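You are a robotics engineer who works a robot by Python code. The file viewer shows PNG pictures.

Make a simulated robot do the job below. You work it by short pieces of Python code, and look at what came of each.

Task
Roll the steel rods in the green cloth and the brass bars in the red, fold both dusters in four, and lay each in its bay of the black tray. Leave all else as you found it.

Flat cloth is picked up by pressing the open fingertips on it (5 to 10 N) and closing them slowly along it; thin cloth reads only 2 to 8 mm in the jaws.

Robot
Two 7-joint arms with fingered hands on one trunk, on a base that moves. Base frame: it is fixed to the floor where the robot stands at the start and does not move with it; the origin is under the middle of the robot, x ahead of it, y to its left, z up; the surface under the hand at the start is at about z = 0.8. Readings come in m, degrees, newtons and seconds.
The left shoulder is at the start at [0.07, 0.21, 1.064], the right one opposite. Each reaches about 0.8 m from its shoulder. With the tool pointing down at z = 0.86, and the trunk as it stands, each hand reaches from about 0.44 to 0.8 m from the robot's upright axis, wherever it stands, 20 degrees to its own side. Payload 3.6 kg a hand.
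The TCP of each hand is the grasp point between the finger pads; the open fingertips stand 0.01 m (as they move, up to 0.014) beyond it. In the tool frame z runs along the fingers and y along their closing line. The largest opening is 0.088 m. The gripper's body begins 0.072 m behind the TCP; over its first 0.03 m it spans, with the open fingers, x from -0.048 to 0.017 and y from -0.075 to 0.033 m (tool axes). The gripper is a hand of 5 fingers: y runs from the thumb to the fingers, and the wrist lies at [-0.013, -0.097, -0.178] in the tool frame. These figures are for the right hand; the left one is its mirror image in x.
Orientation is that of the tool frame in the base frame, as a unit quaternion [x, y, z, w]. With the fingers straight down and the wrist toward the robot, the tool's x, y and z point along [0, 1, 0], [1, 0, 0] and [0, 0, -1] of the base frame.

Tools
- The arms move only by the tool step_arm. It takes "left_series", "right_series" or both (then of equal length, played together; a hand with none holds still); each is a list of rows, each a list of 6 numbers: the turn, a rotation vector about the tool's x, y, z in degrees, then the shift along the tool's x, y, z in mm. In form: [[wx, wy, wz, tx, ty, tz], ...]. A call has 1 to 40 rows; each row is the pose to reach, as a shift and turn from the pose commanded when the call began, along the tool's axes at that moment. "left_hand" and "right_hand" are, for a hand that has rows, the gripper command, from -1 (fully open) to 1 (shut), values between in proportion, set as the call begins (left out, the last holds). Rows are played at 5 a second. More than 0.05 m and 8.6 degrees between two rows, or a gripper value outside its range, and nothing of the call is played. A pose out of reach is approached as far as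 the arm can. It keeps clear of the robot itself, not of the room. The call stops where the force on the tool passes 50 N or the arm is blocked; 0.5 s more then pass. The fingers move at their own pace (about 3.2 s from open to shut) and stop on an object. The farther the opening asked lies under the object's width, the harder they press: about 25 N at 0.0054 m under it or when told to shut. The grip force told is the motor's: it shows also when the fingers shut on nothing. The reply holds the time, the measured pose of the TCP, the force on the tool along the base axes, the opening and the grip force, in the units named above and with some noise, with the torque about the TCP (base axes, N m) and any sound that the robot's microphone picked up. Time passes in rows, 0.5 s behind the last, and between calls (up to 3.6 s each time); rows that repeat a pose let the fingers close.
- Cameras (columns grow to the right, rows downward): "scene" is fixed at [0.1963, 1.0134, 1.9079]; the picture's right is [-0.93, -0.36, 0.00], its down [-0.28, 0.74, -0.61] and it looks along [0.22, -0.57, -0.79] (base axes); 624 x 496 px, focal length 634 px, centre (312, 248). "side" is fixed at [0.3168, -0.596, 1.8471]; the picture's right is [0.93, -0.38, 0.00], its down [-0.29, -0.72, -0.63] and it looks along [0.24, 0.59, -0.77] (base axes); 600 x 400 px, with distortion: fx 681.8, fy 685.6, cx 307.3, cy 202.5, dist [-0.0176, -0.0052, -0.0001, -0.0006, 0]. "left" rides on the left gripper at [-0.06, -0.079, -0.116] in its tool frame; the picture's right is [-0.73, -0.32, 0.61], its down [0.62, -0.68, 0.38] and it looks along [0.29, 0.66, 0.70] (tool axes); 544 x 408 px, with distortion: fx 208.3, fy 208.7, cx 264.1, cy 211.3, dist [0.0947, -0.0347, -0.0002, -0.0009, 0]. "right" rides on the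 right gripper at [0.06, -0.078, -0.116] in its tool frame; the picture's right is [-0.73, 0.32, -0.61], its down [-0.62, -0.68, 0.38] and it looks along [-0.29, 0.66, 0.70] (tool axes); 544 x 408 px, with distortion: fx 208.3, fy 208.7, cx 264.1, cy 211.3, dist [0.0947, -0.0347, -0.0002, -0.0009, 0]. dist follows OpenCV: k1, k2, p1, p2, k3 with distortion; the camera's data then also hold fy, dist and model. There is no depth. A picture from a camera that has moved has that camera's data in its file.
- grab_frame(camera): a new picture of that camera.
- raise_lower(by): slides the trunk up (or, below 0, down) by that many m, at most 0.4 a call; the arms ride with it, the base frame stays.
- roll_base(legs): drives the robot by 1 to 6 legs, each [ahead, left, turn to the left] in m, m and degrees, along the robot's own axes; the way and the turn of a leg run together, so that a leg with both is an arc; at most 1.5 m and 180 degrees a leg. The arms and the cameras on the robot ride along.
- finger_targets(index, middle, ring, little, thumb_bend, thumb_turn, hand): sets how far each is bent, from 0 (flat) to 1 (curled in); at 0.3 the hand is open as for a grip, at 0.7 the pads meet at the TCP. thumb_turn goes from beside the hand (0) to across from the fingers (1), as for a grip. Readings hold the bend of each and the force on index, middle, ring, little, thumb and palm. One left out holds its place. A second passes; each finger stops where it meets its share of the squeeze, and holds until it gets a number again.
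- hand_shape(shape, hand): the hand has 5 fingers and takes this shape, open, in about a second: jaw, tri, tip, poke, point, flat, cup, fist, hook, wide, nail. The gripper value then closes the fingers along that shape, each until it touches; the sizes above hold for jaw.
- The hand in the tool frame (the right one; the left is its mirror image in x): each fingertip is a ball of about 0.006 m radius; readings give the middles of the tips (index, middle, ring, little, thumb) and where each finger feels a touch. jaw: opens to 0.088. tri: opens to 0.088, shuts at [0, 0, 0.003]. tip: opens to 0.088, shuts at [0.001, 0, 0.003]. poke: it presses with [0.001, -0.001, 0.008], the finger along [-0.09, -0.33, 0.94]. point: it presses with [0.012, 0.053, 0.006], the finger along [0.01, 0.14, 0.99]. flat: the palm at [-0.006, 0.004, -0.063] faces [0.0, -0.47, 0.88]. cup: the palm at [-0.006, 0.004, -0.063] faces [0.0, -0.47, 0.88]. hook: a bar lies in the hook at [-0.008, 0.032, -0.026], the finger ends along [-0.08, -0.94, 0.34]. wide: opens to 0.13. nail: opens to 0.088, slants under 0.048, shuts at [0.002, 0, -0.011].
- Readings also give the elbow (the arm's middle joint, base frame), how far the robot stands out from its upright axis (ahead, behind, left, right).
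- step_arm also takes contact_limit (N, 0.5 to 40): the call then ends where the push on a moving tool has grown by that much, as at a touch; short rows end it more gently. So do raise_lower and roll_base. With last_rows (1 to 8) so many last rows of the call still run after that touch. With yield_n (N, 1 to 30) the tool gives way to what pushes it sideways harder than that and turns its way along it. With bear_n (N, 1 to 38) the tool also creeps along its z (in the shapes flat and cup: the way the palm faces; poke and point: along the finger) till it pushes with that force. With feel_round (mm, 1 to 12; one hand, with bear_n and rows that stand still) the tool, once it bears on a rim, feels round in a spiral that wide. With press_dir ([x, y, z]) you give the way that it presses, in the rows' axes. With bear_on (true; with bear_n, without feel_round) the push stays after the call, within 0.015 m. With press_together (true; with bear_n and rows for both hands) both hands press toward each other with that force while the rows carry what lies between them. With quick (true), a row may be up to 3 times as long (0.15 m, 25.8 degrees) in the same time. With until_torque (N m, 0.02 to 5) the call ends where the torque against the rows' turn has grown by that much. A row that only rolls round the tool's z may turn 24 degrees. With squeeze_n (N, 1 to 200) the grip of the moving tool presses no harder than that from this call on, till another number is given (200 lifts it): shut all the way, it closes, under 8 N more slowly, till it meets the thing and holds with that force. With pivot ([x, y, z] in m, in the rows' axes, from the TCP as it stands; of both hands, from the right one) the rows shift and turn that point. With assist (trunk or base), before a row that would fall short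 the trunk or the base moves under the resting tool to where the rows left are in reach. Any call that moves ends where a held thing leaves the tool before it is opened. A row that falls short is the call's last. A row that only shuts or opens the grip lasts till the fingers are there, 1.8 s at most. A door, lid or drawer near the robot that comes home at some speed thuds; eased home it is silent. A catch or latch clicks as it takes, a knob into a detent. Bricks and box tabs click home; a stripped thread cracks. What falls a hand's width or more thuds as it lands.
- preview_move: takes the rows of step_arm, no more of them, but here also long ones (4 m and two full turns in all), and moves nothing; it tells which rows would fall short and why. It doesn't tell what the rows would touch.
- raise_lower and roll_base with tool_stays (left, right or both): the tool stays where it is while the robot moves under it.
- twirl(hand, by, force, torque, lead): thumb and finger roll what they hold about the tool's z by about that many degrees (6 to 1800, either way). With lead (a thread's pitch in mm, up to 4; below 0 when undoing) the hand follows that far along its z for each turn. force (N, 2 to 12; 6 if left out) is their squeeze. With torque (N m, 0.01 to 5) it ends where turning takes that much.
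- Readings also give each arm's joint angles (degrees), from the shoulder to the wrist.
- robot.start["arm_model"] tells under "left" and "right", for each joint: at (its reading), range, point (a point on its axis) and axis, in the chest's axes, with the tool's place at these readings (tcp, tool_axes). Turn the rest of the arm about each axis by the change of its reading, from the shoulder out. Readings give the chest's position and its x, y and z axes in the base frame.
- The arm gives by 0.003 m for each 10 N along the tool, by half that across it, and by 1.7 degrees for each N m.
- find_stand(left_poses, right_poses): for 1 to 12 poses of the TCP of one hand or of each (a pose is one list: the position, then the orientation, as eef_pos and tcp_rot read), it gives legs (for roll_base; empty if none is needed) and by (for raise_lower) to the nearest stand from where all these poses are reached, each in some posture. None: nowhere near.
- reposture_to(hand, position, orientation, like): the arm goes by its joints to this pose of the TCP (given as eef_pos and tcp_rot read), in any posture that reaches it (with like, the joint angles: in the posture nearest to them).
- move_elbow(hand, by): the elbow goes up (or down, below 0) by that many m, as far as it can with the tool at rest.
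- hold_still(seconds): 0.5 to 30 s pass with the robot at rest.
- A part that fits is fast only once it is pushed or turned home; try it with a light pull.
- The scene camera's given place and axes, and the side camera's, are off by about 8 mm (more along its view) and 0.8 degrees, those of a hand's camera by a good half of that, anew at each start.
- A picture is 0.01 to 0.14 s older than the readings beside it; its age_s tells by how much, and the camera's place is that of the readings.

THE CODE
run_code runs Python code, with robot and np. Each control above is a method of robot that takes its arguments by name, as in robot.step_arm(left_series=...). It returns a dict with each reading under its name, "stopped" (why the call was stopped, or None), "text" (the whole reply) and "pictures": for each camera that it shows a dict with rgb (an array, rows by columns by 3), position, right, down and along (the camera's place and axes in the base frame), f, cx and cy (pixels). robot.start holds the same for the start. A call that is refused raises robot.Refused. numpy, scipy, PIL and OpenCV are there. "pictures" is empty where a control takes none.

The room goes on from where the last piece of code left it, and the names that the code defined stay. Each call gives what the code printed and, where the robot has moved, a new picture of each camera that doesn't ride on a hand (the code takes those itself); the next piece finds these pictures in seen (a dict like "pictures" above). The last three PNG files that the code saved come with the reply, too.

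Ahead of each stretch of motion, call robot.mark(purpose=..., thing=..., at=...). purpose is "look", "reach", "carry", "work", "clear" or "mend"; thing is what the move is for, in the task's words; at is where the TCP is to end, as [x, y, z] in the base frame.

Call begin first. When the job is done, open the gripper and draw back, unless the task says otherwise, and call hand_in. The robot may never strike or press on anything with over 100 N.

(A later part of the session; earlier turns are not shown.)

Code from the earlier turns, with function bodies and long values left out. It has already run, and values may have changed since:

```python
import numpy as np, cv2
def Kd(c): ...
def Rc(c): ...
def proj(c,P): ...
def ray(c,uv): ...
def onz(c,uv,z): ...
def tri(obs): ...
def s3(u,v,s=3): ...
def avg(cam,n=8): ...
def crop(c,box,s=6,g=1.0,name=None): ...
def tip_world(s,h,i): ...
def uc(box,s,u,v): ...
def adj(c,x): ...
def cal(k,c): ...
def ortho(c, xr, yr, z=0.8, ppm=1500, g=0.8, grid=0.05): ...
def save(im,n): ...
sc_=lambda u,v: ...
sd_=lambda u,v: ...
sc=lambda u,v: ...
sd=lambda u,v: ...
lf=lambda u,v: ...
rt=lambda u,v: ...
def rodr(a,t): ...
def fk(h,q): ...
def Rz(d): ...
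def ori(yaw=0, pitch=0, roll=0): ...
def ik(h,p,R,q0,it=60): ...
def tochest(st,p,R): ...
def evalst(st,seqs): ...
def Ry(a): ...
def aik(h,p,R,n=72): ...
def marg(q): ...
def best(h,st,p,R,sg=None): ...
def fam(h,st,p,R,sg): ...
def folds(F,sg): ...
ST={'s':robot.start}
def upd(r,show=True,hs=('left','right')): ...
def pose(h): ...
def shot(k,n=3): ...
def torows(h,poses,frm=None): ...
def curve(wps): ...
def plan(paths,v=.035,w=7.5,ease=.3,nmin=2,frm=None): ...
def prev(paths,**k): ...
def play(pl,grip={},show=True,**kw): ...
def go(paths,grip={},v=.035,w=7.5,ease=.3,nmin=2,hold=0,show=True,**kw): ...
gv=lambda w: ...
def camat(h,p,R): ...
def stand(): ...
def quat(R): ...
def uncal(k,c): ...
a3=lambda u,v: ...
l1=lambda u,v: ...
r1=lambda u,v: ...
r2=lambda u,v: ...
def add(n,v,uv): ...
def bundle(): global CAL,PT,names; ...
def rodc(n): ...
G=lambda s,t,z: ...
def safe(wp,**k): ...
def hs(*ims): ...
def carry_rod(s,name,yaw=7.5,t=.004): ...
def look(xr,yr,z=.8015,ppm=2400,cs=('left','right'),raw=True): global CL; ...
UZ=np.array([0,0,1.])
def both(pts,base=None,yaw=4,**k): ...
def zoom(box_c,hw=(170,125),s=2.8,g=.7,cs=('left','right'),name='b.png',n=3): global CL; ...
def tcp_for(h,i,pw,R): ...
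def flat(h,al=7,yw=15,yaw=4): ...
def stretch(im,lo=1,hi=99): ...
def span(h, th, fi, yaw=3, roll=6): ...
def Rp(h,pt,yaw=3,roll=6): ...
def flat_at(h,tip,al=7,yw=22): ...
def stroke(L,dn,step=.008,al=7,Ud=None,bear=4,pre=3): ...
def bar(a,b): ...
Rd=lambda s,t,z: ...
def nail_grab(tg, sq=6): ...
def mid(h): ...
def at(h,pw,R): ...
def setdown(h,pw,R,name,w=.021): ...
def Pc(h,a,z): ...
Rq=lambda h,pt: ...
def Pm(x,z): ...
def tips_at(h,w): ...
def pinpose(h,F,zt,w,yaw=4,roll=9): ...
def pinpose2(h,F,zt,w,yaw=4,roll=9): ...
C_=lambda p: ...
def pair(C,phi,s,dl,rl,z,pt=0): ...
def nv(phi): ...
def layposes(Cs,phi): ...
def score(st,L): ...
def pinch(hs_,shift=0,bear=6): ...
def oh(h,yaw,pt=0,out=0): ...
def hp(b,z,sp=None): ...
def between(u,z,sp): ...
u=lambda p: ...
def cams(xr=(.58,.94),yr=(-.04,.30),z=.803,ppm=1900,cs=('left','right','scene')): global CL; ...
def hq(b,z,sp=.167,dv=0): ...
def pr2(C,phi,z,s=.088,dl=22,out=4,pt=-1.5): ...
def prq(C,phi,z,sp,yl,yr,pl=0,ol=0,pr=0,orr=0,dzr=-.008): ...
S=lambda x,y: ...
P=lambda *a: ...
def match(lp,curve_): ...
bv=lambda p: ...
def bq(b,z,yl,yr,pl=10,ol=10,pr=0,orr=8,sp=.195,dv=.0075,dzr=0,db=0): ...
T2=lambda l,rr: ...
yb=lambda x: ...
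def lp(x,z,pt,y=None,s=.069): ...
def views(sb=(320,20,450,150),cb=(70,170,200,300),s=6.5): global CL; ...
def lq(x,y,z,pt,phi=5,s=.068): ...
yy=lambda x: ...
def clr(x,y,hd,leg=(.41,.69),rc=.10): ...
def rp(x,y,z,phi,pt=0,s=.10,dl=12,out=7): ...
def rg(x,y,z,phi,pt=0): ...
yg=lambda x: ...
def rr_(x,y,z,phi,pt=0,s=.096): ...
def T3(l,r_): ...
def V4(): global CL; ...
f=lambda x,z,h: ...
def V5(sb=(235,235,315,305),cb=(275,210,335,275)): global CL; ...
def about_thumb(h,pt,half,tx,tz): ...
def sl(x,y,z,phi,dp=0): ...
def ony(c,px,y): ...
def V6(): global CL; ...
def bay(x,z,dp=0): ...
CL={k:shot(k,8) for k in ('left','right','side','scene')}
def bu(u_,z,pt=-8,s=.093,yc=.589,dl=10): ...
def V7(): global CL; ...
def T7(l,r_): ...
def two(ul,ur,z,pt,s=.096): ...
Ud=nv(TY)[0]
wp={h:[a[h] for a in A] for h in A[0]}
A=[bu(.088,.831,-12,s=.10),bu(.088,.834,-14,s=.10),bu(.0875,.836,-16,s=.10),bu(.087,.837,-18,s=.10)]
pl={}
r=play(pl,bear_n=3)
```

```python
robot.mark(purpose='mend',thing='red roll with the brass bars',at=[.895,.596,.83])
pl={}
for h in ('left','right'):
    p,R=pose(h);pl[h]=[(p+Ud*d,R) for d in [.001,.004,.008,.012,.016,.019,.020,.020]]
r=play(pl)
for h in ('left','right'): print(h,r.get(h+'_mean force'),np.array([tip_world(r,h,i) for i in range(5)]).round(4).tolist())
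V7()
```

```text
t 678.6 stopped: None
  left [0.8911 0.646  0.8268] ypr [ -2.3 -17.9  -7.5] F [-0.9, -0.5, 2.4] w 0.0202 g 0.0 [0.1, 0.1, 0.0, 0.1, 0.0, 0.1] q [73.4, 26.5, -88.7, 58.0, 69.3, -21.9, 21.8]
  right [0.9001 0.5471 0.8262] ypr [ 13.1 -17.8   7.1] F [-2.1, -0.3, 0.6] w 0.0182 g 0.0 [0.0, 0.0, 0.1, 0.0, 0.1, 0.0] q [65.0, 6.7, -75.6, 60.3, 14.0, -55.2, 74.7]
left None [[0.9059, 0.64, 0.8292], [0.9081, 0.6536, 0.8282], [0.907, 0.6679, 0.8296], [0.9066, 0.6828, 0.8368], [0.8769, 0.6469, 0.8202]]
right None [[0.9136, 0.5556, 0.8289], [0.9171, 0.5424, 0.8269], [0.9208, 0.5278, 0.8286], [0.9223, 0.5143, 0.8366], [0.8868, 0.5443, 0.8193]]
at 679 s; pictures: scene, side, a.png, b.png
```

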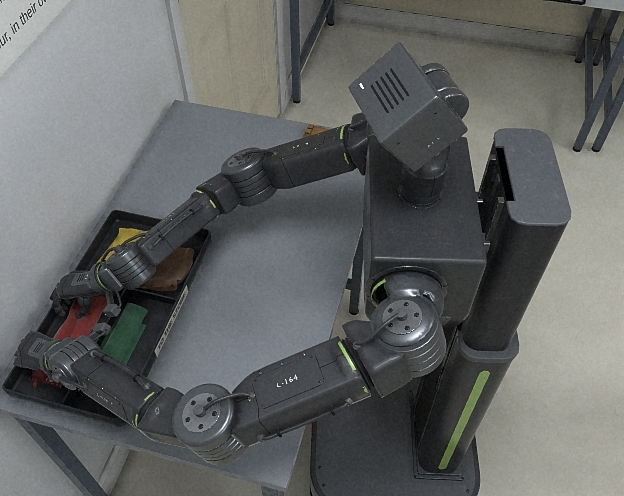

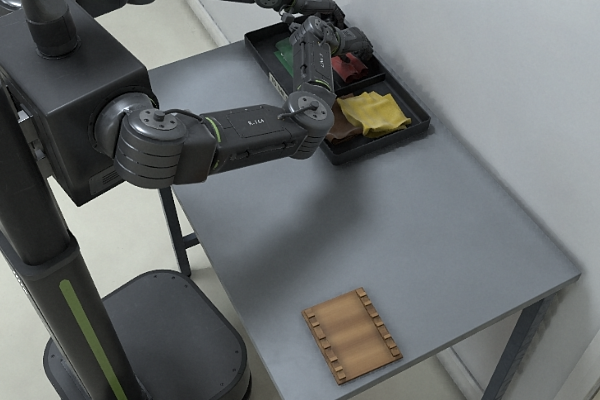

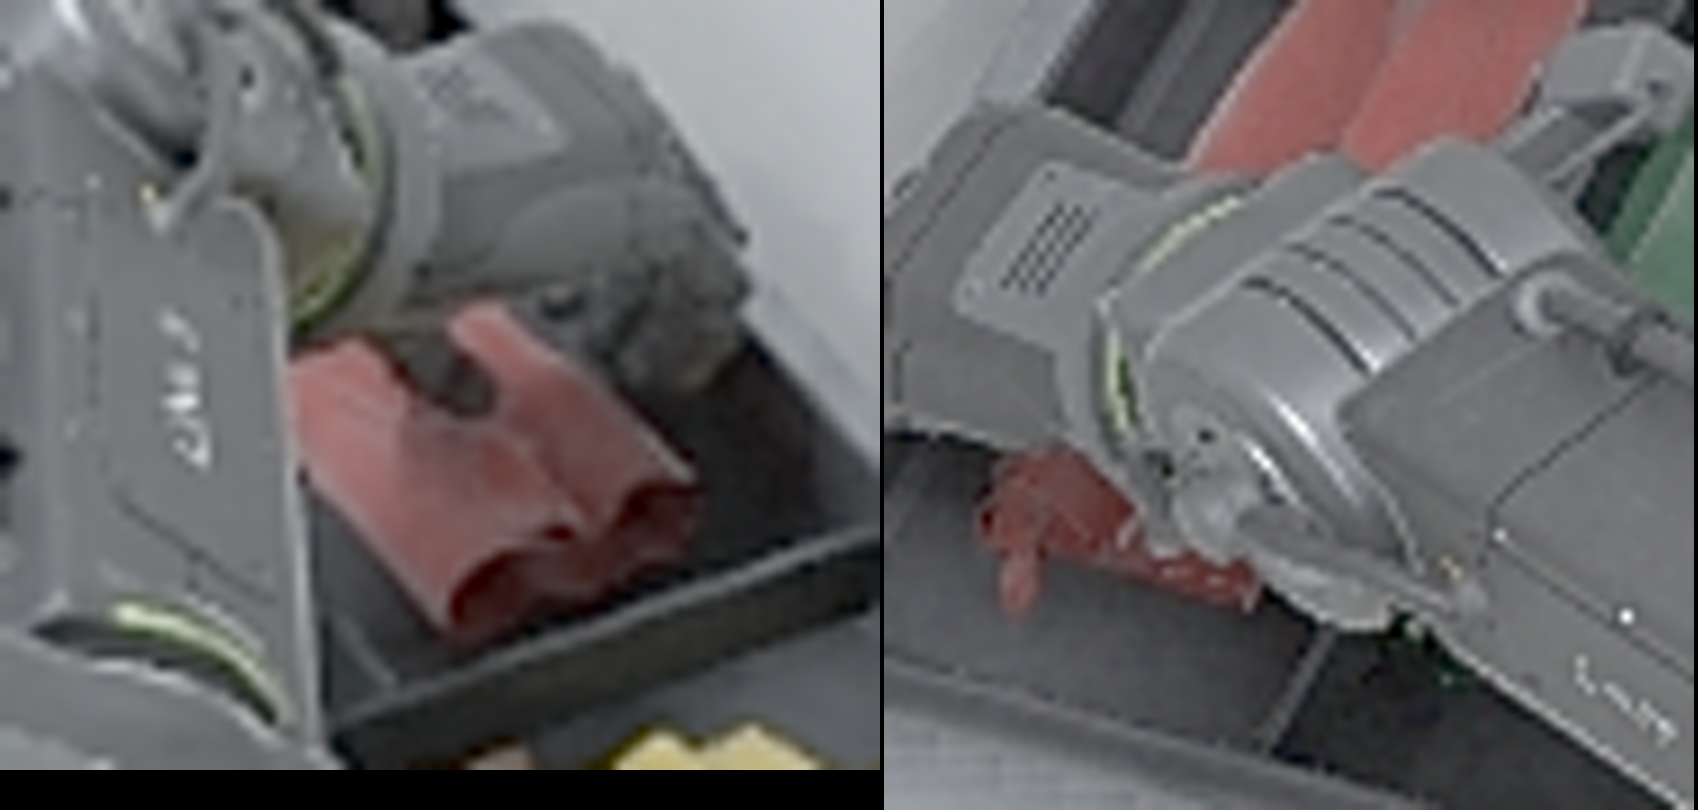

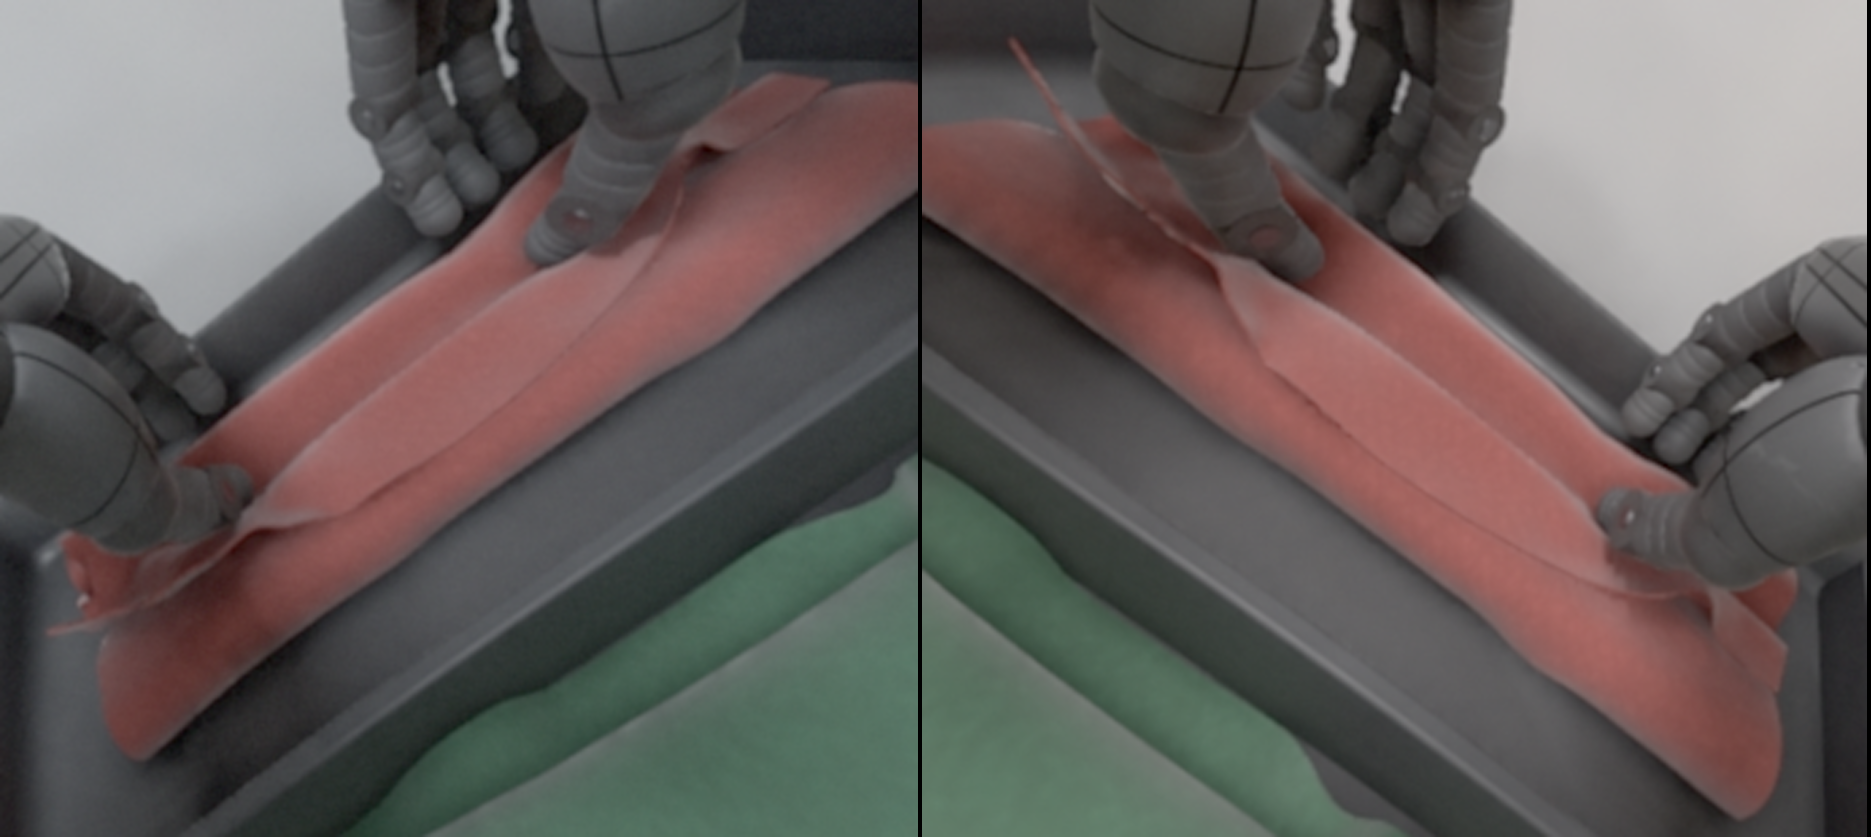

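```python
import inspect
V7()
```

```text
at 679 s; pictures: a.png, b.png
```

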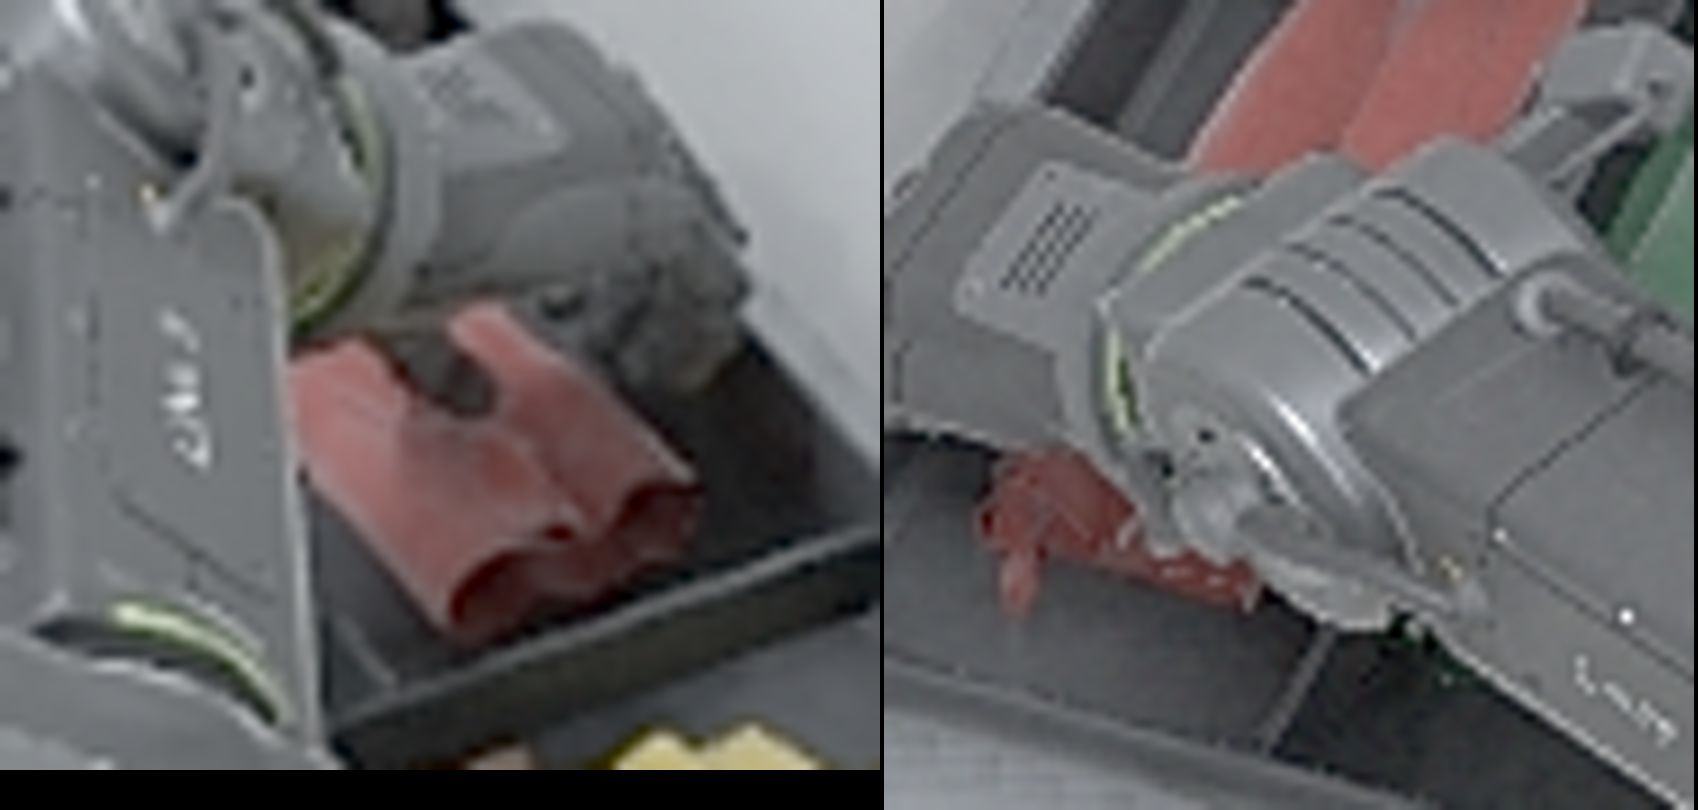

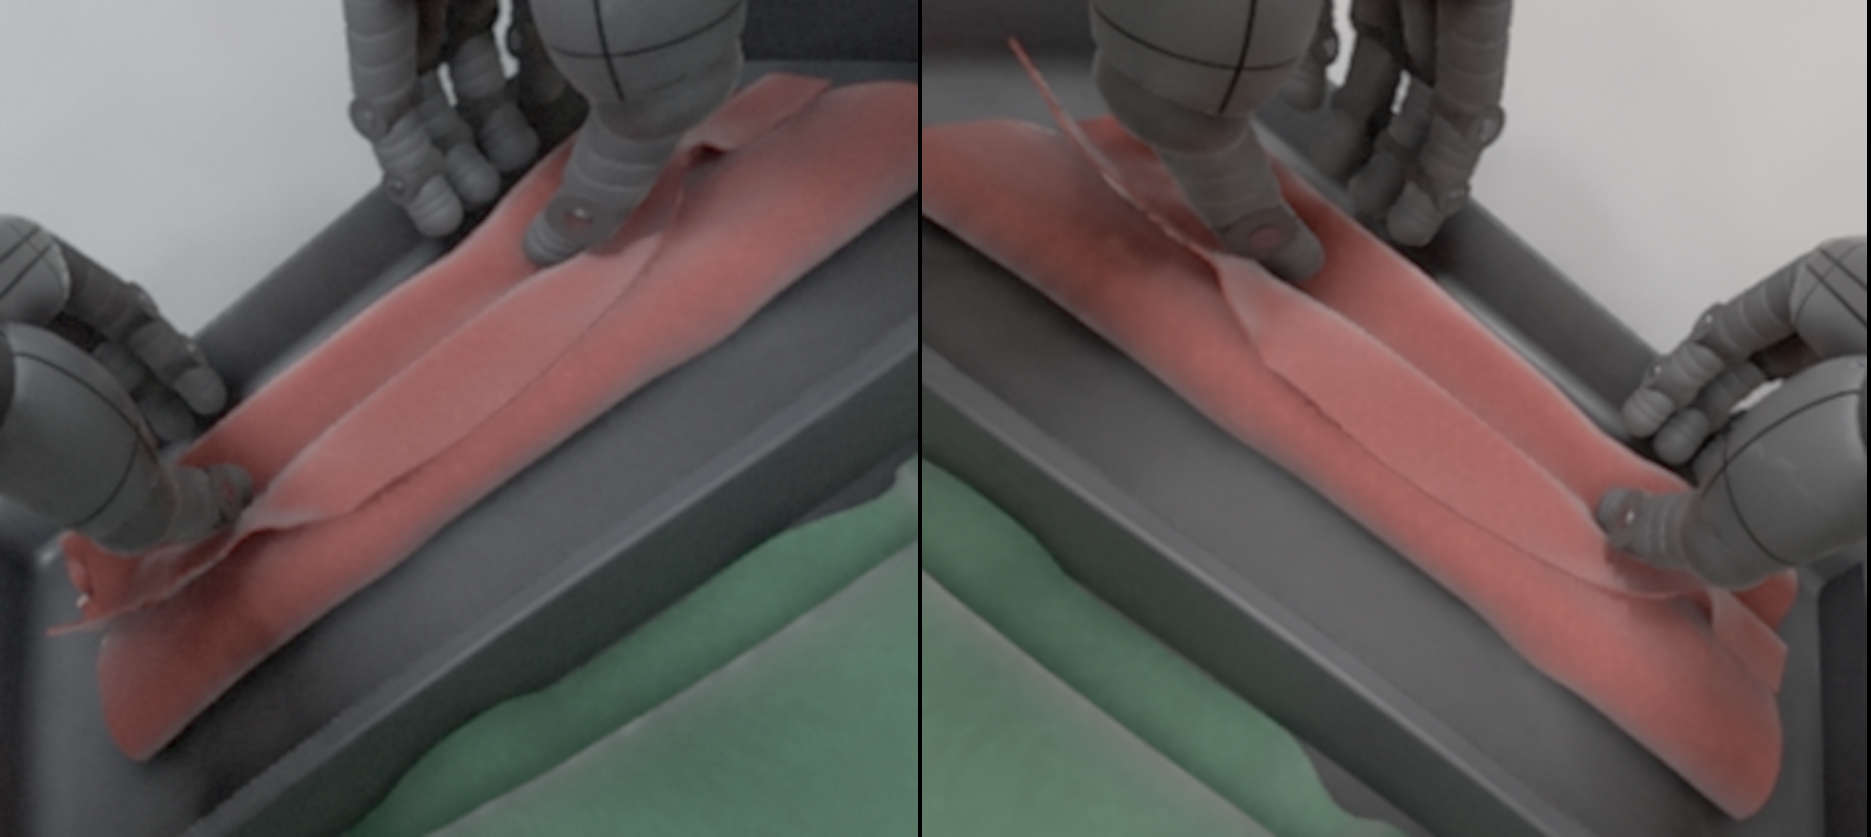

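```python
r=ST['s']
for h in('left','right'):
    print(h,[ (round(float((tip_world(r,h,i)-np.array([.8152,.589,0]))@Ud),4),round(float(tip_world(r,h,i)[1]),4),round(float(tip_world(r,h,i)[2]),4)) for i in range(5)])
save(hs(ortho(CL['left'],(.78,.95),(.45,.73),z=.822,ppm=3300,grid=.02),ortho(CL['right'],(.78,.95),(.45,.73),z=.822,ppm=3300,grid=.02)),'a.png')
```

```text
left [(0.095, 0.64, 0.8292), (0.0985, 0.6536, 0.8282), (0.0986, 0.6679, 0.8296), (0.0996, 0.6828, 0.8368), (0.0667, 0.6469, 0.8202)]
right [(0.0949, 0.5556, 0.8289), (0.0972, 0.5424, 0.8269), (0.0995, 0.5278, 0.8286), (0.0997, 0.5143, 0.8366), (0.0672, 0.5443, 0.8193)]
at 679 s; pictures: a.png
```

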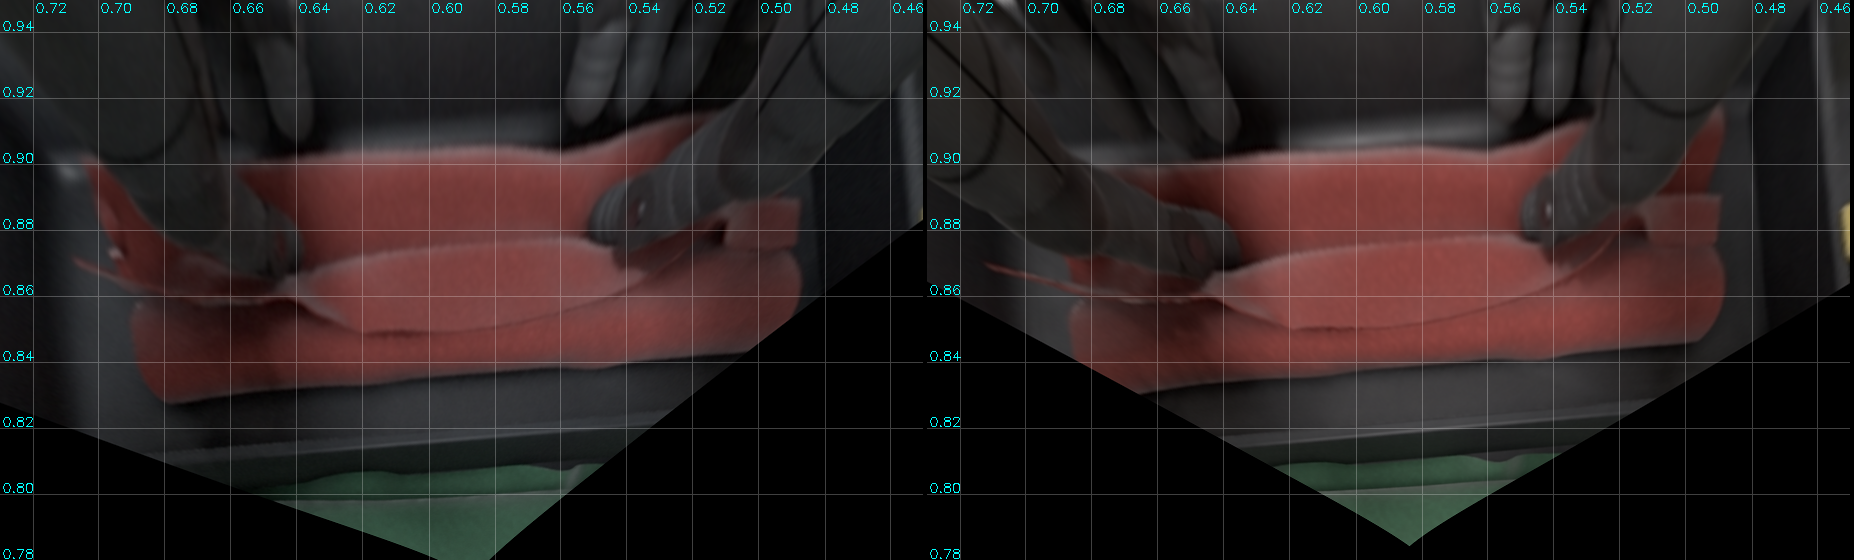

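```python
def th(u,z,pt=-18): return bu(u+.014,z+.0067,pt,s=.10)
pts=[th(.0665,.8235),th(.062,.8258),th(.052,.8254),th(.038,.8254)]
wp={h:[p[h] for p in pts] for h in('left','right')}
print(safe(wp,v=.004))
robot.mark(purpose='work',thing='red cloth',at=[float(x) for x in pts[-1]['right'][0]])
r=go(wp,v=.004,hold=2)
def rep():
    r=ST['s']
    for h in('left','right'):
        print(h,[(round(float((tip_world(r,h,i)-np.array([.8152,.589,0]))@Ud),4),round(float(tip_world(r,h,i)[2]),4)) for i in (0,1,4)],r.get(h+'_finger_forces'),r.get(h+'_touch'))
rep()
V7()
```

```text
True
t 682.3 stopped: None
  left [0.8627 0.643  0.8318] ypr [ -2.4 -18.   -7.4] F [0.6, -0.6, 0.8] w 0.0182 g 0.0 [0.0, 0.1, 0.1, 0.0, 0.0, 0.1] q [71.7, 33.1, -86.5, 70.4, 56.2, -25.1, 34.2]
  right [0.8721 0.544  0.8319] ypr [ 13.1 -17.8   7.1] F [-0.5, -1.4, 0.0] w 0.0199 g 0.1 [0.0, 0.0, 0.0, 0.0, 0.0, 0.0] q [63.2, 9.8, -75.3, 70.5, 11.9, -61.8, 77.0]
left [(0.0664, 0.8342), (0.0699, 0.8332), (0.038, 0.8242)] None None
right [(0.0668, 0.8346), (0.069, 0.8326), (0.0384, 0.8254)] None None
at 682 s; pictures: scene, side, a.png, b.png
```

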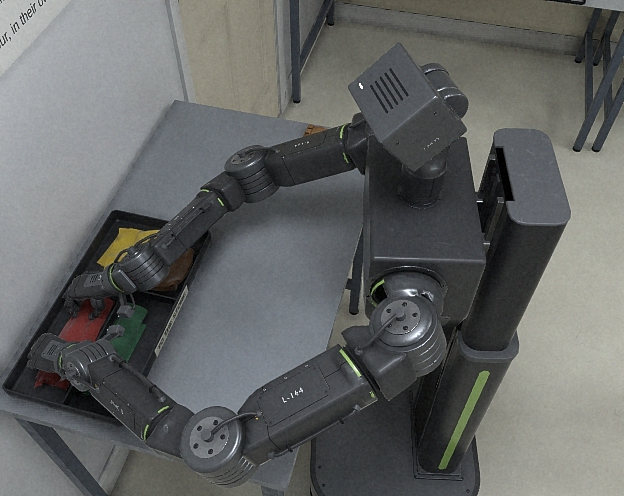

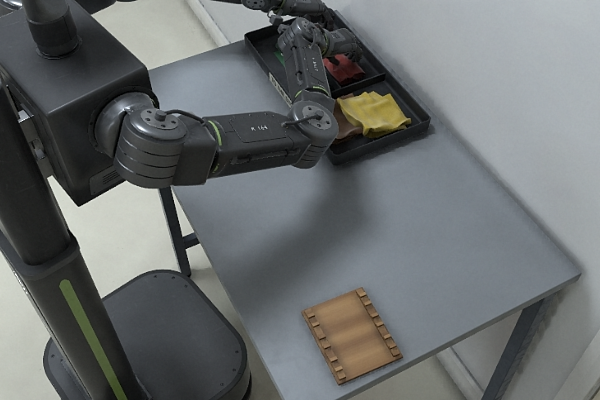

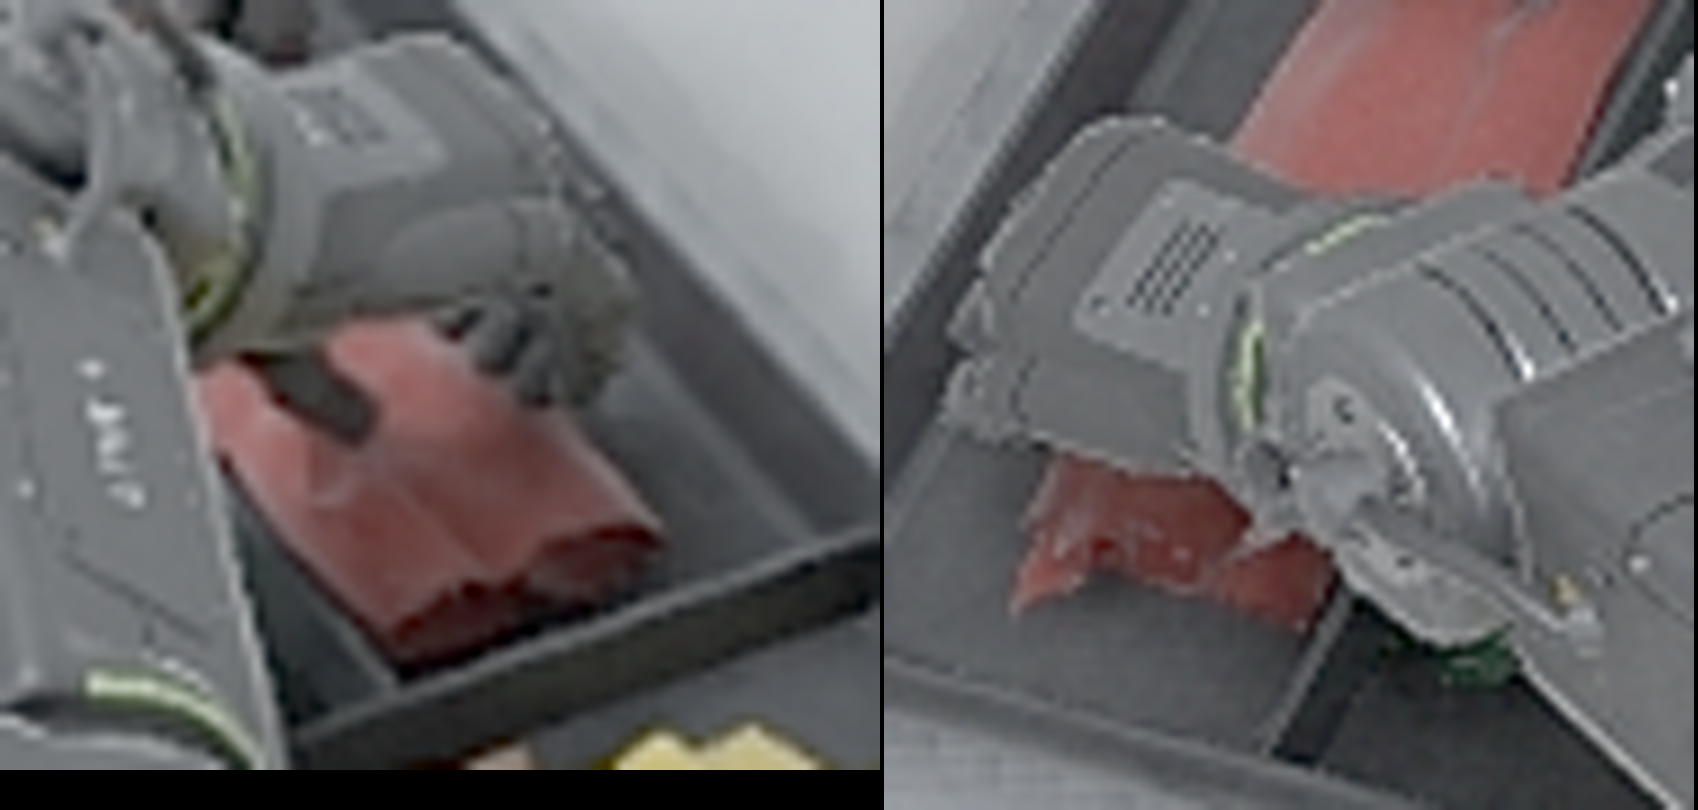

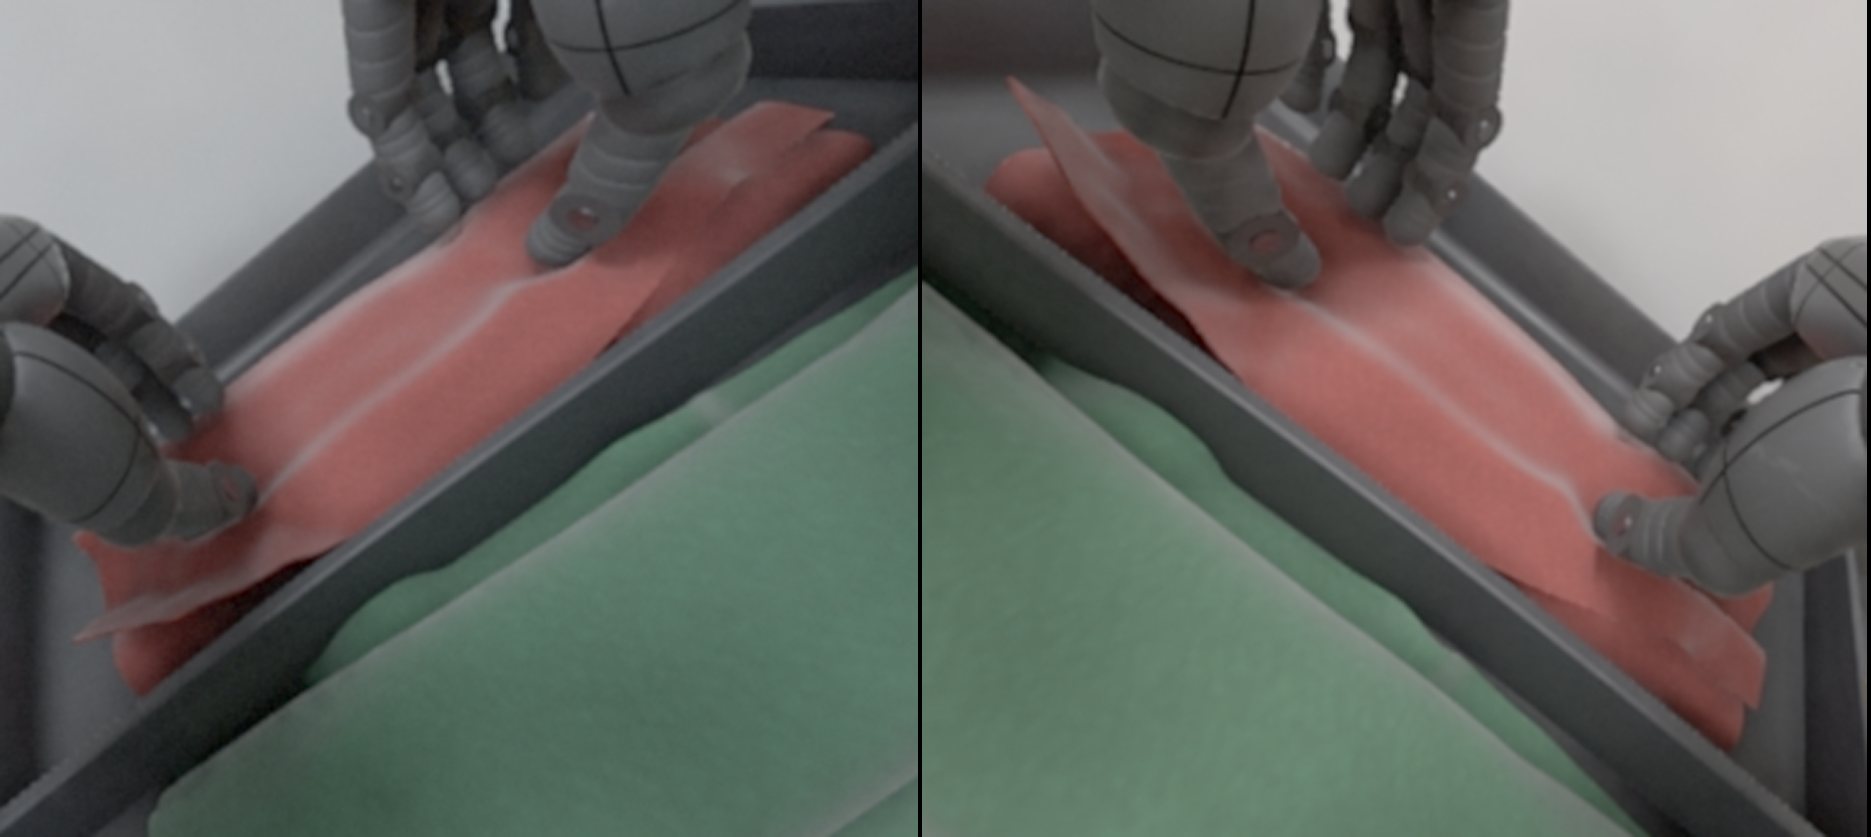

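```python
save(hs(ortho(CL['left'],(.78,.95),(.45,.73),z=.822,ppm=3300,grid=.02),ortho(CL['right'],(.78,.95),(.45,.73),z=.822,ppm=3300,grid=.02)),'a.png')
save(hs(ortho(CL['side'],(.78,.95),(.45,.73),z=.815,ppm=3300,grid=.02),ortho(CL['scene'],(.78,.95),(.45,.73),z=.815,ppm=3300,grid=.02)),'b.png')
def uz(p): return (round(float((np.array(p)-np.array([.8152,.589,0]))@Ud),4),round(float(p[1]),4),round(float(p[2]),4))
for a,b in [((75,637),(1760,705)),((833,115),(1010,78)),((145,692),(1735,748)),((868,150),(990,190))]:
    print(T7(a,b))
print(CL['left']['position'],CL['right']['position'])
```

```text
(array([0.7214, 0.5844, 0.9491]), [array([-10217.8, -10315.9]), array([-10310.4, -10341.1])])
(array([0.7587, 0.5822, 0.9101]), [array([-22.4, -16.5]), array([-34.1,  22.5])])
(array([0.7225, 0.5852, 0.9529]), [array([-10243.7, -10336.3]), array([-10301.1, -10357. ])])
(array([0.7581, 0.5814, 0.9074]), [array([-20.5, -11.9]), array([-28.3,  18.5])])
[0.7378 0.6023 0.9271] [0.7492 0.5646 0.925 ]
at 682 s; pictures: a.png, b.png
```

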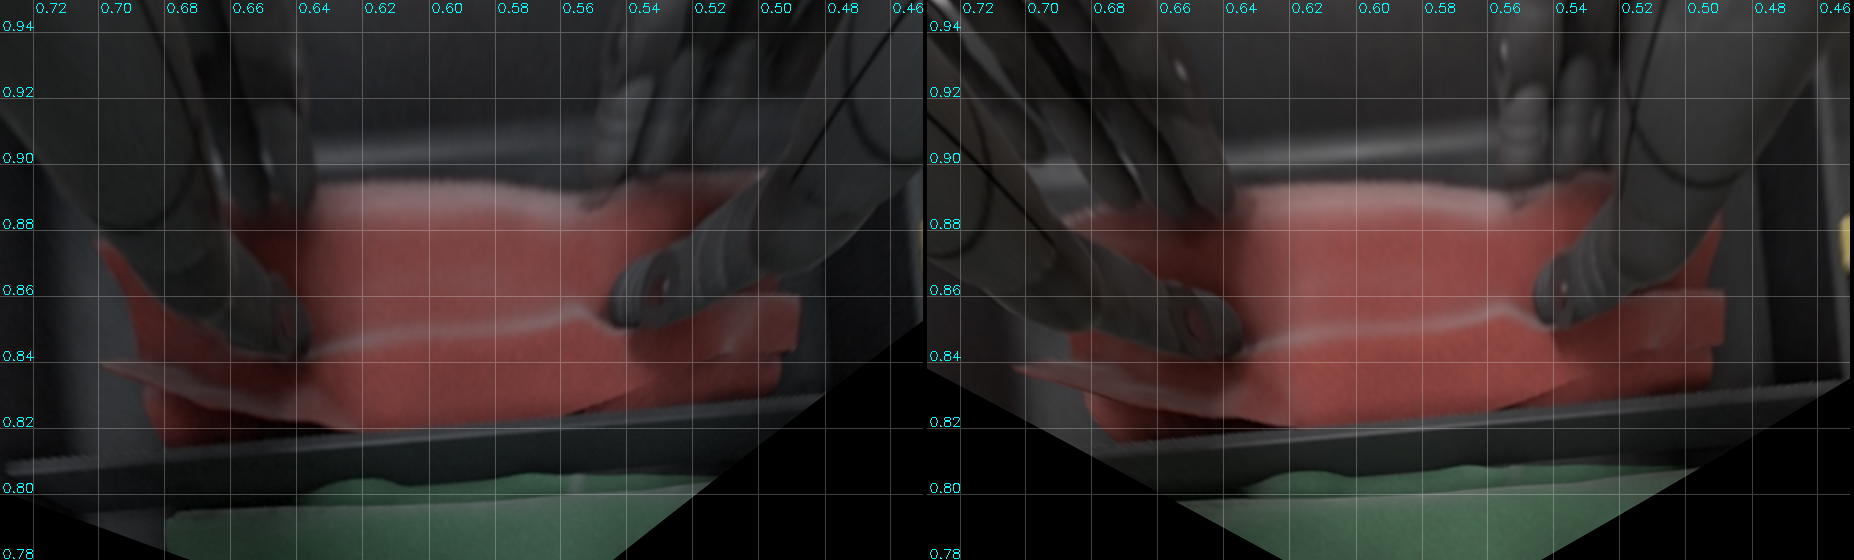

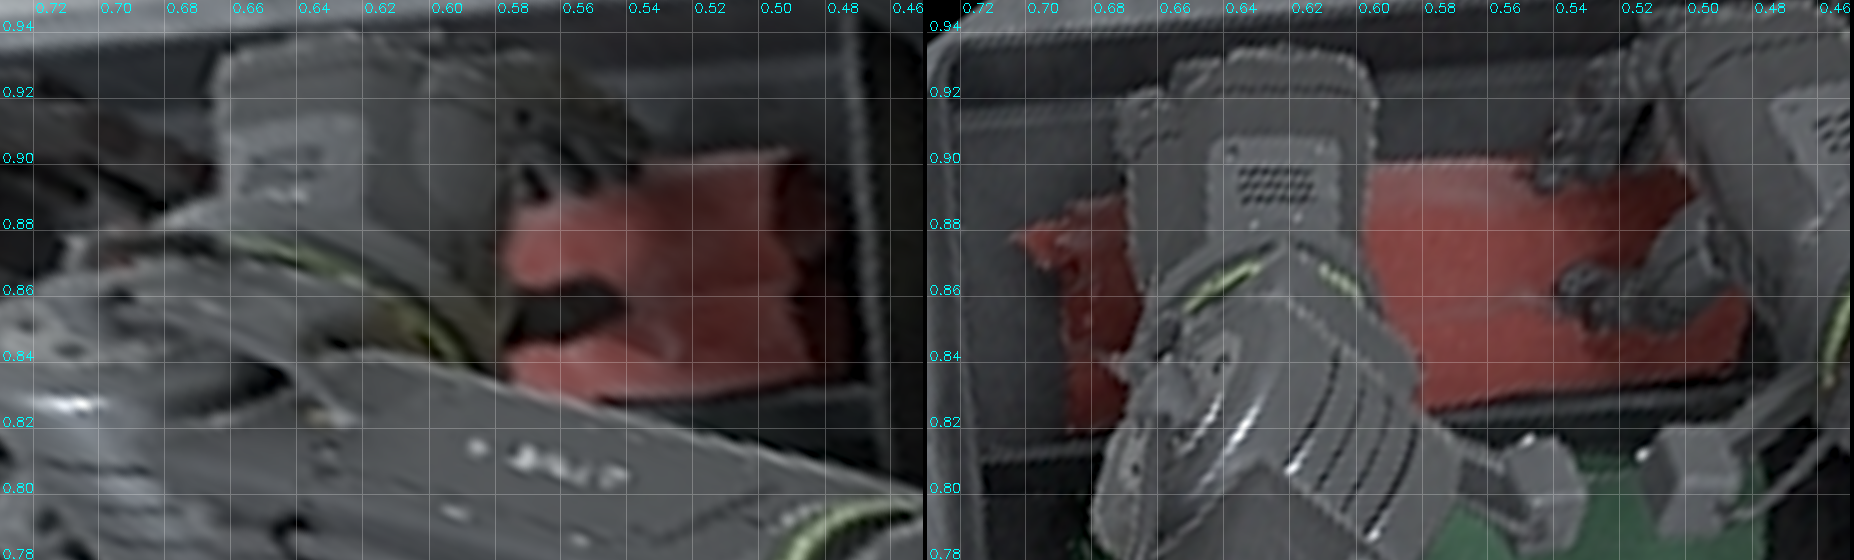

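```python
for nm,a,b in [('Lcorner',(75,637),(1010,78)),('Rcorner',(833,115),(1760,705)),('Rcorner2',(768,103),(1765,660)),('kinkR',(655,285),(1595,608)),('flapL',(76,538),(1100,133))]:
    p,e=T7(a,b);print(nm,uz(p),e)
save(hs(crop(CL['left'],(200,230,340,350),6.5,.5),crop(CL['right'],(10,90,150,210),6.5,.5)),'a.png')
save(hs(crop(CL['left'],(390,95,530,215),6.5,.5),crop(CL['right'],(190,245,330,365),6.5,.5)),'b.png')
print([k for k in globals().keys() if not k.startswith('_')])
print(ST['s'].keys())
```

```text
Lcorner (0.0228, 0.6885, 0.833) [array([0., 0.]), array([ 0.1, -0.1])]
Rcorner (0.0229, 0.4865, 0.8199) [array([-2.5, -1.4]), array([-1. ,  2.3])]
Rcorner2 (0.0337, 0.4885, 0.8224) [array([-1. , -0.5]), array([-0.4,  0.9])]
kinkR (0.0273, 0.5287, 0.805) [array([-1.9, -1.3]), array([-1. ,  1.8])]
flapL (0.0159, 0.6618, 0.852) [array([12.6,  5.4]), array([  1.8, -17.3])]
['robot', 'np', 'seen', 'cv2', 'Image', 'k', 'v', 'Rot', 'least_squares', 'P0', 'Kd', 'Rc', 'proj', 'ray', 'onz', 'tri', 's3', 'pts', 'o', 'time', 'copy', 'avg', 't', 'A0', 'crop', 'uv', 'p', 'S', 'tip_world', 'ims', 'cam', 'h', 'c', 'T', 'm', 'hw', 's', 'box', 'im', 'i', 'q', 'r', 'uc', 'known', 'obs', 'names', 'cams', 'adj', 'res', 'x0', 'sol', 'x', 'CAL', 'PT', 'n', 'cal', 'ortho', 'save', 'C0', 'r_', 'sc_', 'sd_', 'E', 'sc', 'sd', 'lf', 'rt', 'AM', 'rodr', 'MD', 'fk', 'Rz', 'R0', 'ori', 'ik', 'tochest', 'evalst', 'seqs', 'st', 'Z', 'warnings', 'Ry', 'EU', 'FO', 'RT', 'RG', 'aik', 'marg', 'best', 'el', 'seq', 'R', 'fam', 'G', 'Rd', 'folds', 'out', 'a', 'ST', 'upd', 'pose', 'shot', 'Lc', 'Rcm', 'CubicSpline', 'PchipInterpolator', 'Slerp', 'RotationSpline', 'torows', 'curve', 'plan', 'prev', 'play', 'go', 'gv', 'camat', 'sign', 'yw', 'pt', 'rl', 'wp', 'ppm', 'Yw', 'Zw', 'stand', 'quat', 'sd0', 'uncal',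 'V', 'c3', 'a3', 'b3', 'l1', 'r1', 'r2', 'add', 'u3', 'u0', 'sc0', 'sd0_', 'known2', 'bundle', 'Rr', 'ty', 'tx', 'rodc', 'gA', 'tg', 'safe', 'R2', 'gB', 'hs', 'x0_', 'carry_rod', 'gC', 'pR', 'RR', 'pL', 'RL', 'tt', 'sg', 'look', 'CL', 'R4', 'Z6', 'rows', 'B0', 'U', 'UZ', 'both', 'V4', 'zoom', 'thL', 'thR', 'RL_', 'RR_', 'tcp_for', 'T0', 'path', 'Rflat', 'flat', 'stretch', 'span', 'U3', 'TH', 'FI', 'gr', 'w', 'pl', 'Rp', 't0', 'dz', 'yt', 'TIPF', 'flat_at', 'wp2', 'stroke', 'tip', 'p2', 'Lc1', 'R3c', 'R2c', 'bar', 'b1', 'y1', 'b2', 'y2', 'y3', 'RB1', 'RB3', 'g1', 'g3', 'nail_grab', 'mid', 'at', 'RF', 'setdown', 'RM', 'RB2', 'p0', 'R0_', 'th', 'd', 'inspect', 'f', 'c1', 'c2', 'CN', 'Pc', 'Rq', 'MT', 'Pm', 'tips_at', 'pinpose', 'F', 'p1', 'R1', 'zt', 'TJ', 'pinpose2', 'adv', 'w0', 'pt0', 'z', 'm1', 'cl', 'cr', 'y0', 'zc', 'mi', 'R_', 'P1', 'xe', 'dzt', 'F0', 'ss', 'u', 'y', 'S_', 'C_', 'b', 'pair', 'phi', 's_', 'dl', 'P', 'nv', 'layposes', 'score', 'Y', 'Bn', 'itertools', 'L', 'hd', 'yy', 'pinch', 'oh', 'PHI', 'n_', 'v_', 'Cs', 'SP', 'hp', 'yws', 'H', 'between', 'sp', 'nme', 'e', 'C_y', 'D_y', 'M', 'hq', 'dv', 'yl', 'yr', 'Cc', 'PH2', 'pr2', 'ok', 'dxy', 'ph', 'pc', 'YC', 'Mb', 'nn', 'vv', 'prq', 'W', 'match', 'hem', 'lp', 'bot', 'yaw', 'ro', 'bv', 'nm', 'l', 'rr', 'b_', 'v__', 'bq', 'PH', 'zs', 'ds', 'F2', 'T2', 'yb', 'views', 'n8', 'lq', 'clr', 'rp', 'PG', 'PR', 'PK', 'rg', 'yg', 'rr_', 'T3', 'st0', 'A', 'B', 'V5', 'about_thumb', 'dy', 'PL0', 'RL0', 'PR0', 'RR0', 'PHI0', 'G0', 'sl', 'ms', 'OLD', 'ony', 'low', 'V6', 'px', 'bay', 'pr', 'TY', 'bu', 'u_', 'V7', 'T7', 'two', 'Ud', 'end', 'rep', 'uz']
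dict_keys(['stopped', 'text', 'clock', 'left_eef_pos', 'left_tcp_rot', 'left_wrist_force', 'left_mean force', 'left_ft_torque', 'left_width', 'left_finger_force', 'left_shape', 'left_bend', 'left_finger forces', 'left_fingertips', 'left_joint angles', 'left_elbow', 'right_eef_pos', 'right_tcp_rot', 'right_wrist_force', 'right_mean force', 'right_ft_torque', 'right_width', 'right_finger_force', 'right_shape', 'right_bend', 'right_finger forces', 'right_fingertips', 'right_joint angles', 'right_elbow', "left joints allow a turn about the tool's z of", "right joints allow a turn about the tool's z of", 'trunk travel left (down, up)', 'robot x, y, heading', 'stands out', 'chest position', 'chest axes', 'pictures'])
at 682 s; pictures: a.png, b.png
```

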